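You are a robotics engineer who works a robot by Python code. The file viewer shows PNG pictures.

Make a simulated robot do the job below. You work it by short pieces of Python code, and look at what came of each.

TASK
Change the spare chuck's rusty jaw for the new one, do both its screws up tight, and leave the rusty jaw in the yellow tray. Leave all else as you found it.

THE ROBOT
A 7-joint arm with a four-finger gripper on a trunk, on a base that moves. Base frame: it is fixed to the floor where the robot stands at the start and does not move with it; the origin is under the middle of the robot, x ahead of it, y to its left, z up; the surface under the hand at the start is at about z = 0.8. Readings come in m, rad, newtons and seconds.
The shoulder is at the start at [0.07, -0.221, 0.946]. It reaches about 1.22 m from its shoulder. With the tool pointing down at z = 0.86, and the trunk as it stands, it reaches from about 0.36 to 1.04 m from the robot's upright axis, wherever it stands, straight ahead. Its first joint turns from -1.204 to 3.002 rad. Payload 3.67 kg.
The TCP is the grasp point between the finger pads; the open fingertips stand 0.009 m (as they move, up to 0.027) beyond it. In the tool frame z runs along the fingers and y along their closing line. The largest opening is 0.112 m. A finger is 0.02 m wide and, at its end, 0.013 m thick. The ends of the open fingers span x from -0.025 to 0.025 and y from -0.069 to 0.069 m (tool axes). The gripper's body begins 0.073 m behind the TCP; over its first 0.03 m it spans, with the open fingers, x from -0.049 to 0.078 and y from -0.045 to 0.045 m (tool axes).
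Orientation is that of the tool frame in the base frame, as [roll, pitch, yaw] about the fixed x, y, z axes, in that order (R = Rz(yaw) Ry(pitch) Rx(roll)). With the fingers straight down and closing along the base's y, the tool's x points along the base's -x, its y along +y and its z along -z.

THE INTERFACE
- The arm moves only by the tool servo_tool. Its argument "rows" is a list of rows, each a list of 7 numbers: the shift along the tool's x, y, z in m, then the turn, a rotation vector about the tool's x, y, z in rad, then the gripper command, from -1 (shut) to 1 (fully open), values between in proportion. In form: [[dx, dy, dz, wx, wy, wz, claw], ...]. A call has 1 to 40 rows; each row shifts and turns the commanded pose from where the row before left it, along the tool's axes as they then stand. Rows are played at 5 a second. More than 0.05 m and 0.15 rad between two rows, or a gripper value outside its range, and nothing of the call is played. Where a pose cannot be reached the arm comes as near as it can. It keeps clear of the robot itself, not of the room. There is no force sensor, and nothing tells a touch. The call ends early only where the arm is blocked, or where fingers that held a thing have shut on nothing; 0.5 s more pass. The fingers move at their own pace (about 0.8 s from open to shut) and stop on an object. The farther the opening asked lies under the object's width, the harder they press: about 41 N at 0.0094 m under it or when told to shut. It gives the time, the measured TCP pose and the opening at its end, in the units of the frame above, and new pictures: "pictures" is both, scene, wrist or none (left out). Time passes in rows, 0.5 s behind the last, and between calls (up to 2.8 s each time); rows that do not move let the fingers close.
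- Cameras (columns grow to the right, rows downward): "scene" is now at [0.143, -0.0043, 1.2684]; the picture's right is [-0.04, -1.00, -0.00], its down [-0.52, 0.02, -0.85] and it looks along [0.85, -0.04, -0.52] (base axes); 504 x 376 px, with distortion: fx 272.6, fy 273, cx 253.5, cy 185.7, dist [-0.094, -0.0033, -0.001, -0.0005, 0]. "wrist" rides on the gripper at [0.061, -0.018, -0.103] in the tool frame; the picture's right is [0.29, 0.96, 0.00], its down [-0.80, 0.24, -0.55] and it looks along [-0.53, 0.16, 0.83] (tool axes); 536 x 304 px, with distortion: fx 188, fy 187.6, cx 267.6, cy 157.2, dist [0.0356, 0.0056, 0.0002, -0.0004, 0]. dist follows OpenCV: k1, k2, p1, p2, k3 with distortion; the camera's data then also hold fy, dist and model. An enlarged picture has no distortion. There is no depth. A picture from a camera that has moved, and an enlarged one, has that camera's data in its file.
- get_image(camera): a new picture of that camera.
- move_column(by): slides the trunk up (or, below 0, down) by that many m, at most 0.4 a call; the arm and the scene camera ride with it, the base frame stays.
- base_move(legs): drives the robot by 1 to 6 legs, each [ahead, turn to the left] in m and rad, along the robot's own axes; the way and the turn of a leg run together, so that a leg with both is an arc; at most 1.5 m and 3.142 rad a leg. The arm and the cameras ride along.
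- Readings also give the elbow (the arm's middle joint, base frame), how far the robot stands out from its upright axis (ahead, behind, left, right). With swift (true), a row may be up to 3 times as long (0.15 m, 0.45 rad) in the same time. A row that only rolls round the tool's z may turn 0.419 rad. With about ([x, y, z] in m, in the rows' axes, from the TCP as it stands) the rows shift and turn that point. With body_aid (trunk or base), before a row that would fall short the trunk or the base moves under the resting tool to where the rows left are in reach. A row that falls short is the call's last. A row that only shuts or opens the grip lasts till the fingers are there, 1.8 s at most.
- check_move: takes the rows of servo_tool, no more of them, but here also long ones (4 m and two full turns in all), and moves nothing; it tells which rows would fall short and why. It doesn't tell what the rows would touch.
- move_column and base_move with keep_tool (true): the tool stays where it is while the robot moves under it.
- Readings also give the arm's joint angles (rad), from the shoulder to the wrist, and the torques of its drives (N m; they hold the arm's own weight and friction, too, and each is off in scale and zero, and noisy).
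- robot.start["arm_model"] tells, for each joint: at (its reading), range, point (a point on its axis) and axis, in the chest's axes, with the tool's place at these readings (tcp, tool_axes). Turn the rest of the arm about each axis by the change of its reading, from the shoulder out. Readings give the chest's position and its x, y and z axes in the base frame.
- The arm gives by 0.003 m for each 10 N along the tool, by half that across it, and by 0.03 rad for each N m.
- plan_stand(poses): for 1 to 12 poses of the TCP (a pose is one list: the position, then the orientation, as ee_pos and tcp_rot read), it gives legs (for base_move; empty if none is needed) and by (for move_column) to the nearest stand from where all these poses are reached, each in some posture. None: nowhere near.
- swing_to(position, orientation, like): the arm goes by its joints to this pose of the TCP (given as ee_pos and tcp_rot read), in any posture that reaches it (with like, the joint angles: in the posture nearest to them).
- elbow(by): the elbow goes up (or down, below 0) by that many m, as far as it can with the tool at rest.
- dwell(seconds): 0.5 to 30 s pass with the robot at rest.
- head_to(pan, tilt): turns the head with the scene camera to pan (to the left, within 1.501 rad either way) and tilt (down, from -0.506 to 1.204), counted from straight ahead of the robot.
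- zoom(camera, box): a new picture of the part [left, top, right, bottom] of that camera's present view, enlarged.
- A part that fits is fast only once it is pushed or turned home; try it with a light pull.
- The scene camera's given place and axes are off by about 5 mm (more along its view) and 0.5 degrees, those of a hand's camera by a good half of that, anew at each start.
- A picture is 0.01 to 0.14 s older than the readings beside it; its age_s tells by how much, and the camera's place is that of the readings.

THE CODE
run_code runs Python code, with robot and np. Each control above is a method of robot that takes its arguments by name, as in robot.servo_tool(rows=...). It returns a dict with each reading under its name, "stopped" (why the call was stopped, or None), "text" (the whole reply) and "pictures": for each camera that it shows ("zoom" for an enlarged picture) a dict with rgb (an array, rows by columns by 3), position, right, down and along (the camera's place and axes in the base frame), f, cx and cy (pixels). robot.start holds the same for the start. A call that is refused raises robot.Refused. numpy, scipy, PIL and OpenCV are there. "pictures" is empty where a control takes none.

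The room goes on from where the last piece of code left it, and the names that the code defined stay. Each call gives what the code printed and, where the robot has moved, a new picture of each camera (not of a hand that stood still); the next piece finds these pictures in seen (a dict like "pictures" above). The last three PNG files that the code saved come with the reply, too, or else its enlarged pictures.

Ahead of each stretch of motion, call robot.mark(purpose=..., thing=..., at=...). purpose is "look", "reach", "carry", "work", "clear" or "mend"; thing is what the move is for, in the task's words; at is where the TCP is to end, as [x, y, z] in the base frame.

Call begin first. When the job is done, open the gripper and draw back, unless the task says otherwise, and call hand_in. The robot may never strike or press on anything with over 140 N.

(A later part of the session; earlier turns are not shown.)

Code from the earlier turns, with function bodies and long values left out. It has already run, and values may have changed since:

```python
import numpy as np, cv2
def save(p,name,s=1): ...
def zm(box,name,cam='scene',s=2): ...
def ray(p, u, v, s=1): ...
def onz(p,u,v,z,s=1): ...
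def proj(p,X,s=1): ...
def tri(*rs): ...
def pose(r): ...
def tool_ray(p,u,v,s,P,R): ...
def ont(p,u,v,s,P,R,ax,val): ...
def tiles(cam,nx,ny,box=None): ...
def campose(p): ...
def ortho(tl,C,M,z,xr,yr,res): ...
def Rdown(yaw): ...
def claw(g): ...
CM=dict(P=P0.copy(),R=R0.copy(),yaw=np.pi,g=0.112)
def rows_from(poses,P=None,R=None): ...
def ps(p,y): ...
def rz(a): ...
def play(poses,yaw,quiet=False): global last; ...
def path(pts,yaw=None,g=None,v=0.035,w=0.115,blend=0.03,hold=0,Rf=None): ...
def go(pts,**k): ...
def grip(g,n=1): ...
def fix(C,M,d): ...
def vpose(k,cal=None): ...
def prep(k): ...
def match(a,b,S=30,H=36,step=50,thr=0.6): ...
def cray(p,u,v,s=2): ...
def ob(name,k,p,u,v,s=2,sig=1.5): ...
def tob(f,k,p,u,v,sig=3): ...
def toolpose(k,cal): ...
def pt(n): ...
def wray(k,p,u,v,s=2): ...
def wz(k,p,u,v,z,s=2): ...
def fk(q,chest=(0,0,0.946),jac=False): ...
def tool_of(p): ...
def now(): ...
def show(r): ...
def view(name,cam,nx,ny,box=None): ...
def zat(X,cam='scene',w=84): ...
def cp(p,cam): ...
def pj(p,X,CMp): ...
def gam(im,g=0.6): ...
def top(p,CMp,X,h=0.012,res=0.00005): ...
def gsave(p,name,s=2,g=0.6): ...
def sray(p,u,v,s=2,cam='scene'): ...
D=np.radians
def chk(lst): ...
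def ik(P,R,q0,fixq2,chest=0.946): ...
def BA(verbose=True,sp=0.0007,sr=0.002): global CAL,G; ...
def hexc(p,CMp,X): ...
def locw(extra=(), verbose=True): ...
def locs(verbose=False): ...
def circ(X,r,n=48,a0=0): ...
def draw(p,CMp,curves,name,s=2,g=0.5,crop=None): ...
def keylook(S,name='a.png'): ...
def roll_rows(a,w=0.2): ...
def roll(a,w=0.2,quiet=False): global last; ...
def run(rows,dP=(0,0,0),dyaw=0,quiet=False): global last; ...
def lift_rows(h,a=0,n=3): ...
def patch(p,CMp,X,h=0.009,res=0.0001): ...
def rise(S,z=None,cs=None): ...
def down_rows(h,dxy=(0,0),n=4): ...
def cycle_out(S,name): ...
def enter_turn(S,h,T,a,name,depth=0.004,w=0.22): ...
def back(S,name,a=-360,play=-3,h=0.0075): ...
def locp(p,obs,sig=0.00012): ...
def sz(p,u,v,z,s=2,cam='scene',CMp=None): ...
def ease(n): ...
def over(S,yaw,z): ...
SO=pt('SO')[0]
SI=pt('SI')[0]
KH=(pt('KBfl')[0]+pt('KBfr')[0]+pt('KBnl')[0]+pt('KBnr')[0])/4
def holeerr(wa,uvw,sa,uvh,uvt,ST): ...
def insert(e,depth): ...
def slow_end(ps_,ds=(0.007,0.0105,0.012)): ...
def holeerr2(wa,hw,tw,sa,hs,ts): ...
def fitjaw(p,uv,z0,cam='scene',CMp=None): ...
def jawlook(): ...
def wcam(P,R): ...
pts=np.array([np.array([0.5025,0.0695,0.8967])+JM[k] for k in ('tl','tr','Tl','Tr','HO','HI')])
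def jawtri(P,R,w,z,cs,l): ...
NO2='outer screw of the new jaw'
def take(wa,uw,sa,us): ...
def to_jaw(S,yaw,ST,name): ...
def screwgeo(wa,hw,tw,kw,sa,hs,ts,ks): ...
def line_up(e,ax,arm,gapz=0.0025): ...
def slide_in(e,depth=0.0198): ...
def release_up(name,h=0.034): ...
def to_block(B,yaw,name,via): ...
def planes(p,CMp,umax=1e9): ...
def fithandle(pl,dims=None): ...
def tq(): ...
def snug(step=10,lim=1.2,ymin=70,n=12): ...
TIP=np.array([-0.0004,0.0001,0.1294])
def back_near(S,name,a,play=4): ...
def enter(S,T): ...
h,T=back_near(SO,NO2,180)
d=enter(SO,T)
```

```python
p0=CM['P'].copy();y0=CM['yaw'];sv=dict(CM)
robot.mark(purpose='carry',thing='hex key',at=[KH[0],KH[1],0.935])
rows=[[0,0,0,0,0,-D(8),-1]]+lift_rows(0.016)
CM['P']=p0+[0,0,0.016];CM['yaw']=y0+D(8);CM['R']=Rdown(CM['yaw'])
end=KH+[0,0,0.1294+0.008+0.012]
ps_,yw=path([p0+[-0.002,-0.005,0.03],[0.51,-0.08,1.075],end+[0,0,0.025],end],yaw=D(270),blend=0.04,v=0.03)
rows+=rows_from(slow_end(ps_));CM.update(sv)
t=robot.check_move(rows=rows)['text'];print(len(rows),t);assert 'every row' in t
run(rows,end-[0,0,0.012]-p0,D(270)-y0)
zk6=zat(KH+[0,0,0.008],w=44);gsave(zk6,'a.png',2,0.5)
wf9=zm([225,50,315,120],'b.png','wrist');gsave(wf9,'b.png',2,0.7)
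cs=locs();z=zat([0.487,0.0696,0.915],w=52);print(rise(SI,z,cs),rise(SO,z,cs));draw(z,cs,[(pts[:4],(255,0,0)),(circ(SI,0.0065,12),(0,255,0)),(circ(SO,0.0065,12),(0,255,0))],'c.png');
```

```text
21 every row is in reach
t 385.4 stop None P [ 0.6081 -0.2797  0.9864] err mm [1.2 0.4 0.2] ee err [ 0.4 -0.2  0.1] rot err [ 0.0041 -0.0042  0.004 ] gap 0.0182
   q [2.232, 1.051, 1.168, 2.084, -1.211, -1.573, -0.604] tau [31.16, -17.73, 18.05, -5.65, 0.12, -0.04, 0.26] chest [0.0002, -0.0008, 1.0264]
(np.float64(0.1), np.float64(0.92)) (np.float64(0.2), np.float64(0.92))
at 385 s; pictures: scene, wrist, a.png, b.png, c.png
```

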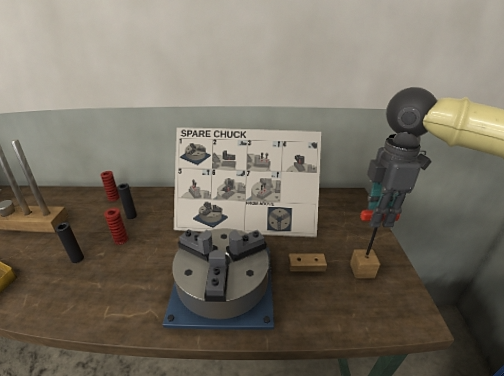

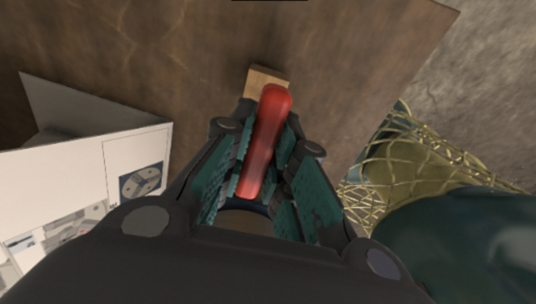

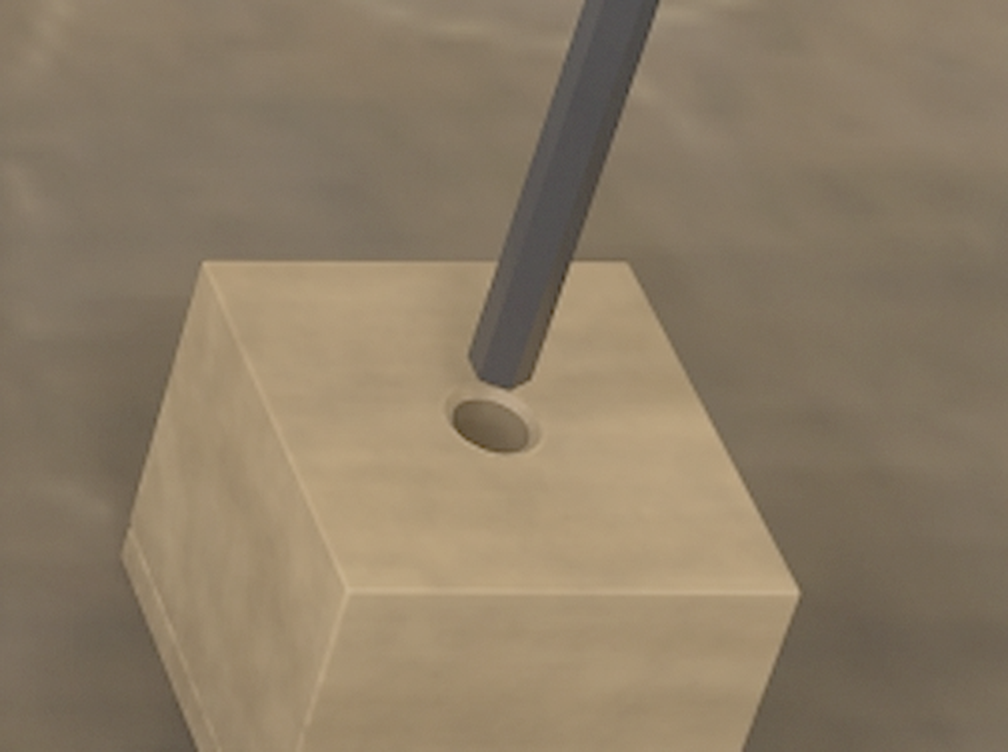

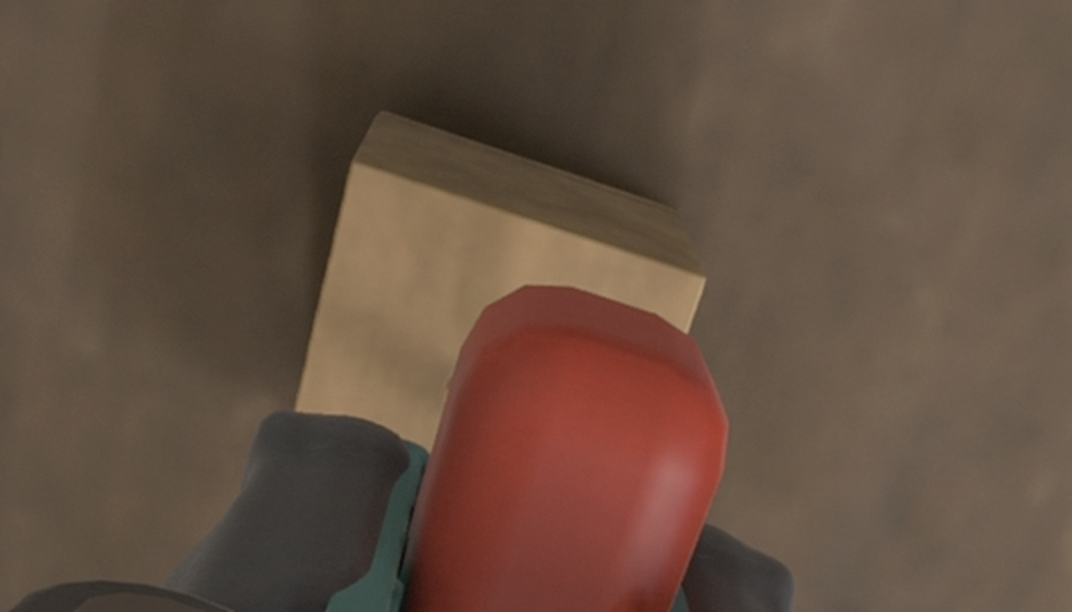

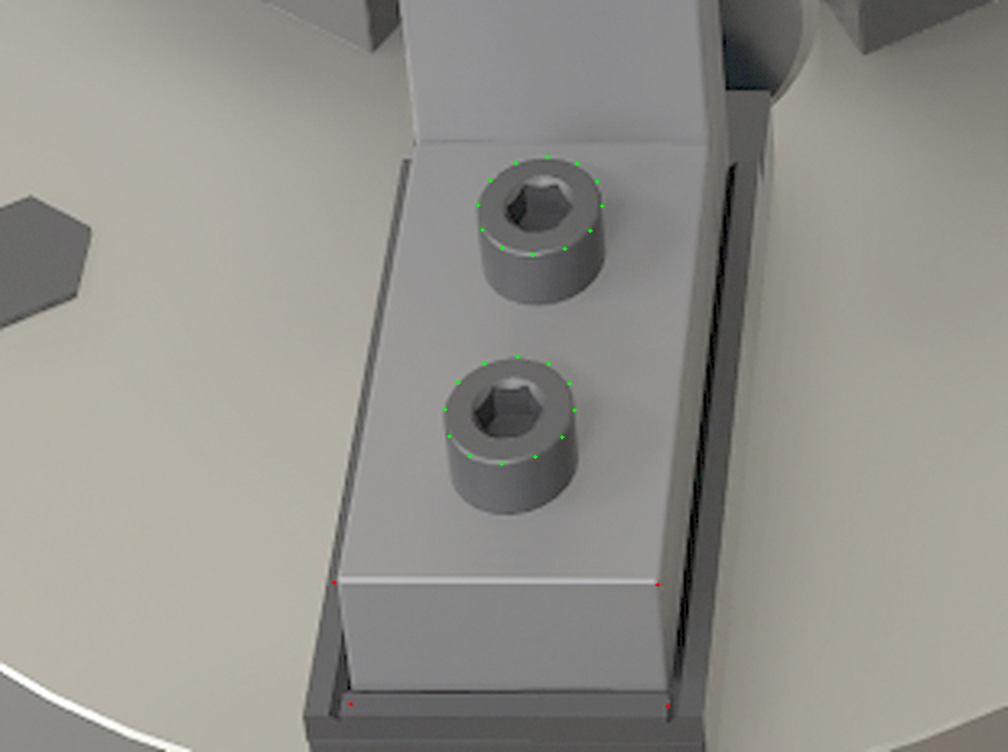

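```python
P,R=locp(wf9,[(pt('KBfr')[0],cray(wf9,352,161)),(pt('KBnr')[0],cray(wf9,705,277))],0.0002);T=P+R@TIP
e1=T-KH;e2=sz(zk6,499,368,T[2])-sz(zk6,494,421,KH[2]);print(e1*1e3,e2*1e3)
e=(e1+e2)/2;assert np.linalg.norm((e1-e2)[:2])<0.0018
robot.mark(purpose='carry',thing='hex key',at=[KH[0],KH[1],0.935])
a=CM['P']-[0.85*e[0],0.85*e[1],0];zend=0.9348-(P[2]-CM['P'][2])
play([(a-[0,0,d],CM['R'],0) for d in (0.002,0.005,0.008,0.0125)],CM['yaw'])
P,R=now();print('tip z',(P+R@TIP-KH)*1e3)
if P[2]-CM['P'][2]<0.0025:
    play([(np.array([a[0],a[1],z]),CM['R'],0) for z in (CM['P'][2]-0.007,CM['P'][2]-0.019,zend+0.009,zend+0.003,zend)],CM['yaw'])
gsave(zat(KH+[0,0,0.04],w=70),'a.png',1.4)
```

```text
locp [-1.   -0.76  0.16 -0.5   0.73 -0.52] 2.7
[0.5448 0.5069 8.3412] [0.0524 1.3439 8.3412]
t 386.6 stop None P [ 0.6085 -0.2817  0.9732] err mm [ 1.9 -0.9 -0.5] ee err [1.9 1.6 0.7] rot err [ 0.004  -0.0027  0.001 ] gap 0.0182
   q [2.222, 1.056, 1.155, 2.093, -1.225, -1.557, -0.602] tau [33.15, -16.46, 17.93, -3.94, 0.0, -0.01, 0.03] chest [0.0003, -0.0008, 1.0264]
tip z [ 1.8736 -0.7411 -4.9957]
t 387.8 stop None P [ 0.6068 -0.2808  0.9351] err mm [0.2 0.  0.7] ee err [1.  0.2 0.4] rot err [ 0.0032 -0.0029  0.0018] gap 0.0182
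   q [2.176, 1.065, 1.134, 2.119, -1.279, -1.511, -0.59] tau [32.07, -16.04, 18.29, -4.34, -0.05, 0.07, 0.07] chest [0.0002, -0.0008, 1.0262]
at 388 s; pictures: scene, wrist, a.png
```

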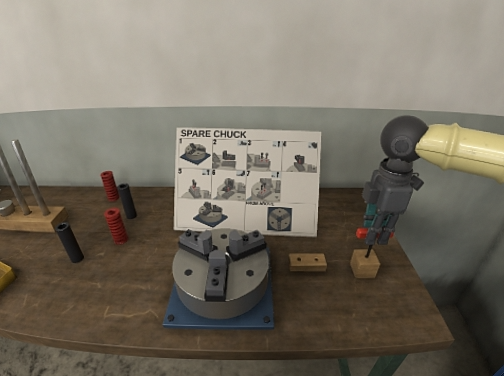

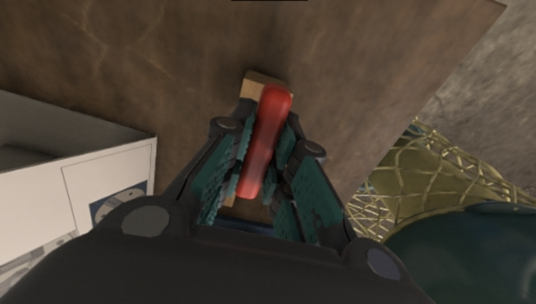

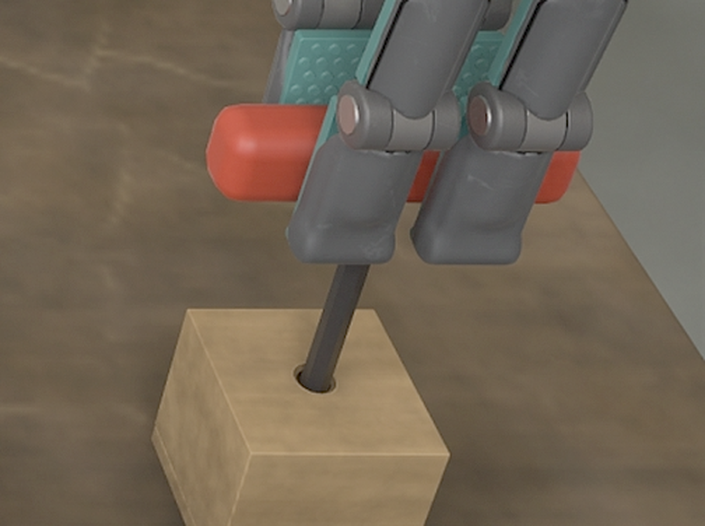

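```python
p0=CM['P'].copy();end=p0+[0,0,0.17]
robot.mark(purpose='clear',thing='hex key',at=end.tolist())
sv=dict(CM);CM['g']=0.04;ps_,yw=path([end],g=0.112,v=0.025);CM.update(sv)
play([(p0,CM['R'],0.04)]+ps_,yw)
gsave(zat([0.56,0.07,0.89],w=130),'a.png',2,0.8)
gsave(zat([0.522,0.695,0.82],'wrist',w=110),'b.png',1.5,0.8)
gsave(robot.zoom(camera='scene',box=[0,130,180,310])['pictures']['zoom'],'c.png',1.5,0.8)
print(rise(SI),rise(SO))
```

```text
t 390.0 stop None P [ 0.6069 -0.2807  1.1035] err mm [ 0.2  0.1 -1. ] ee err [ 1.1  1.4 -0.7] rot err [ 0.0041 -0.0038  0.0023] gap 0.1116
   q [2.349, 1.002, 1.232, 1.969, -1.072, -1.716, -0.639] tau [31.02, -18.7, 16.54, -6.53, -0.05, -0.12, 0.16] chest [0.0004, 0.0003, 1.0274]
(np.float64(0.0), np.float64(0.91)) (np.float64(0.0), np.float64(0.9))
at 390 s; pictures: scene, wrist, a.png, b.png, c.png
```

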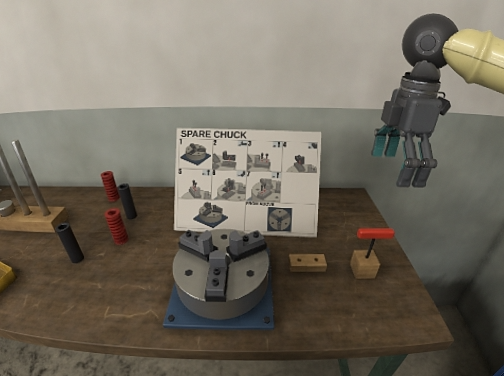

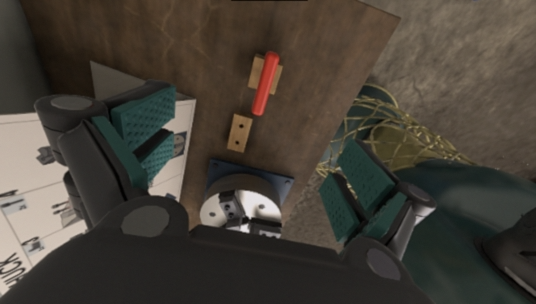

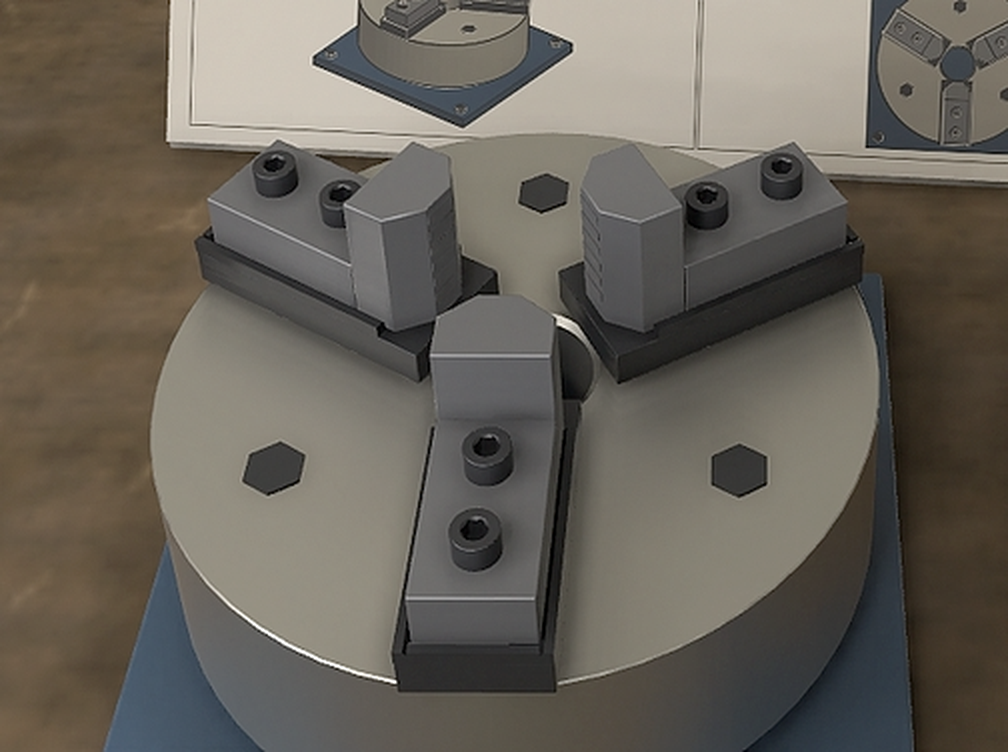

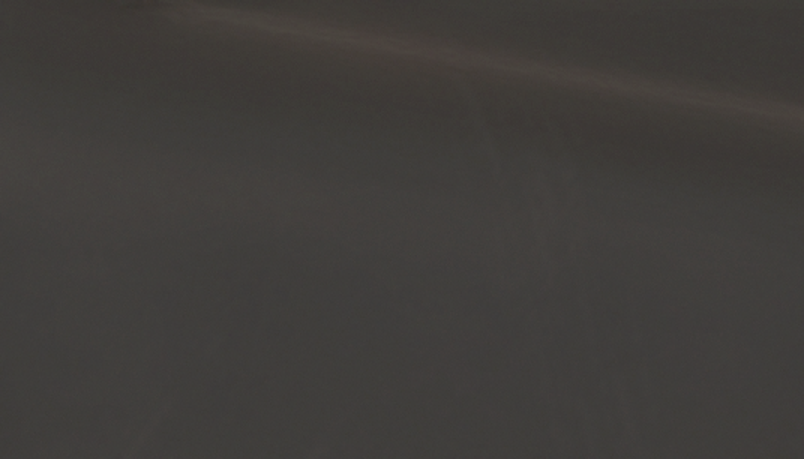

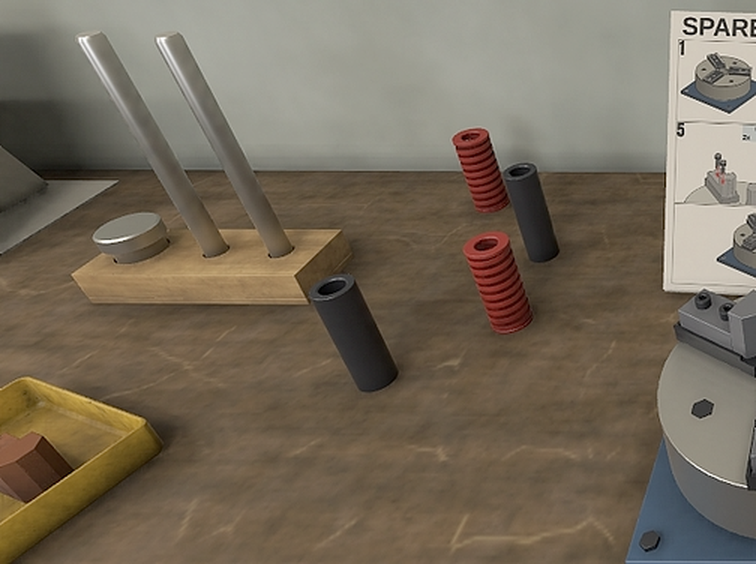

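Request:
hand_in()

```text
Handed in.
```

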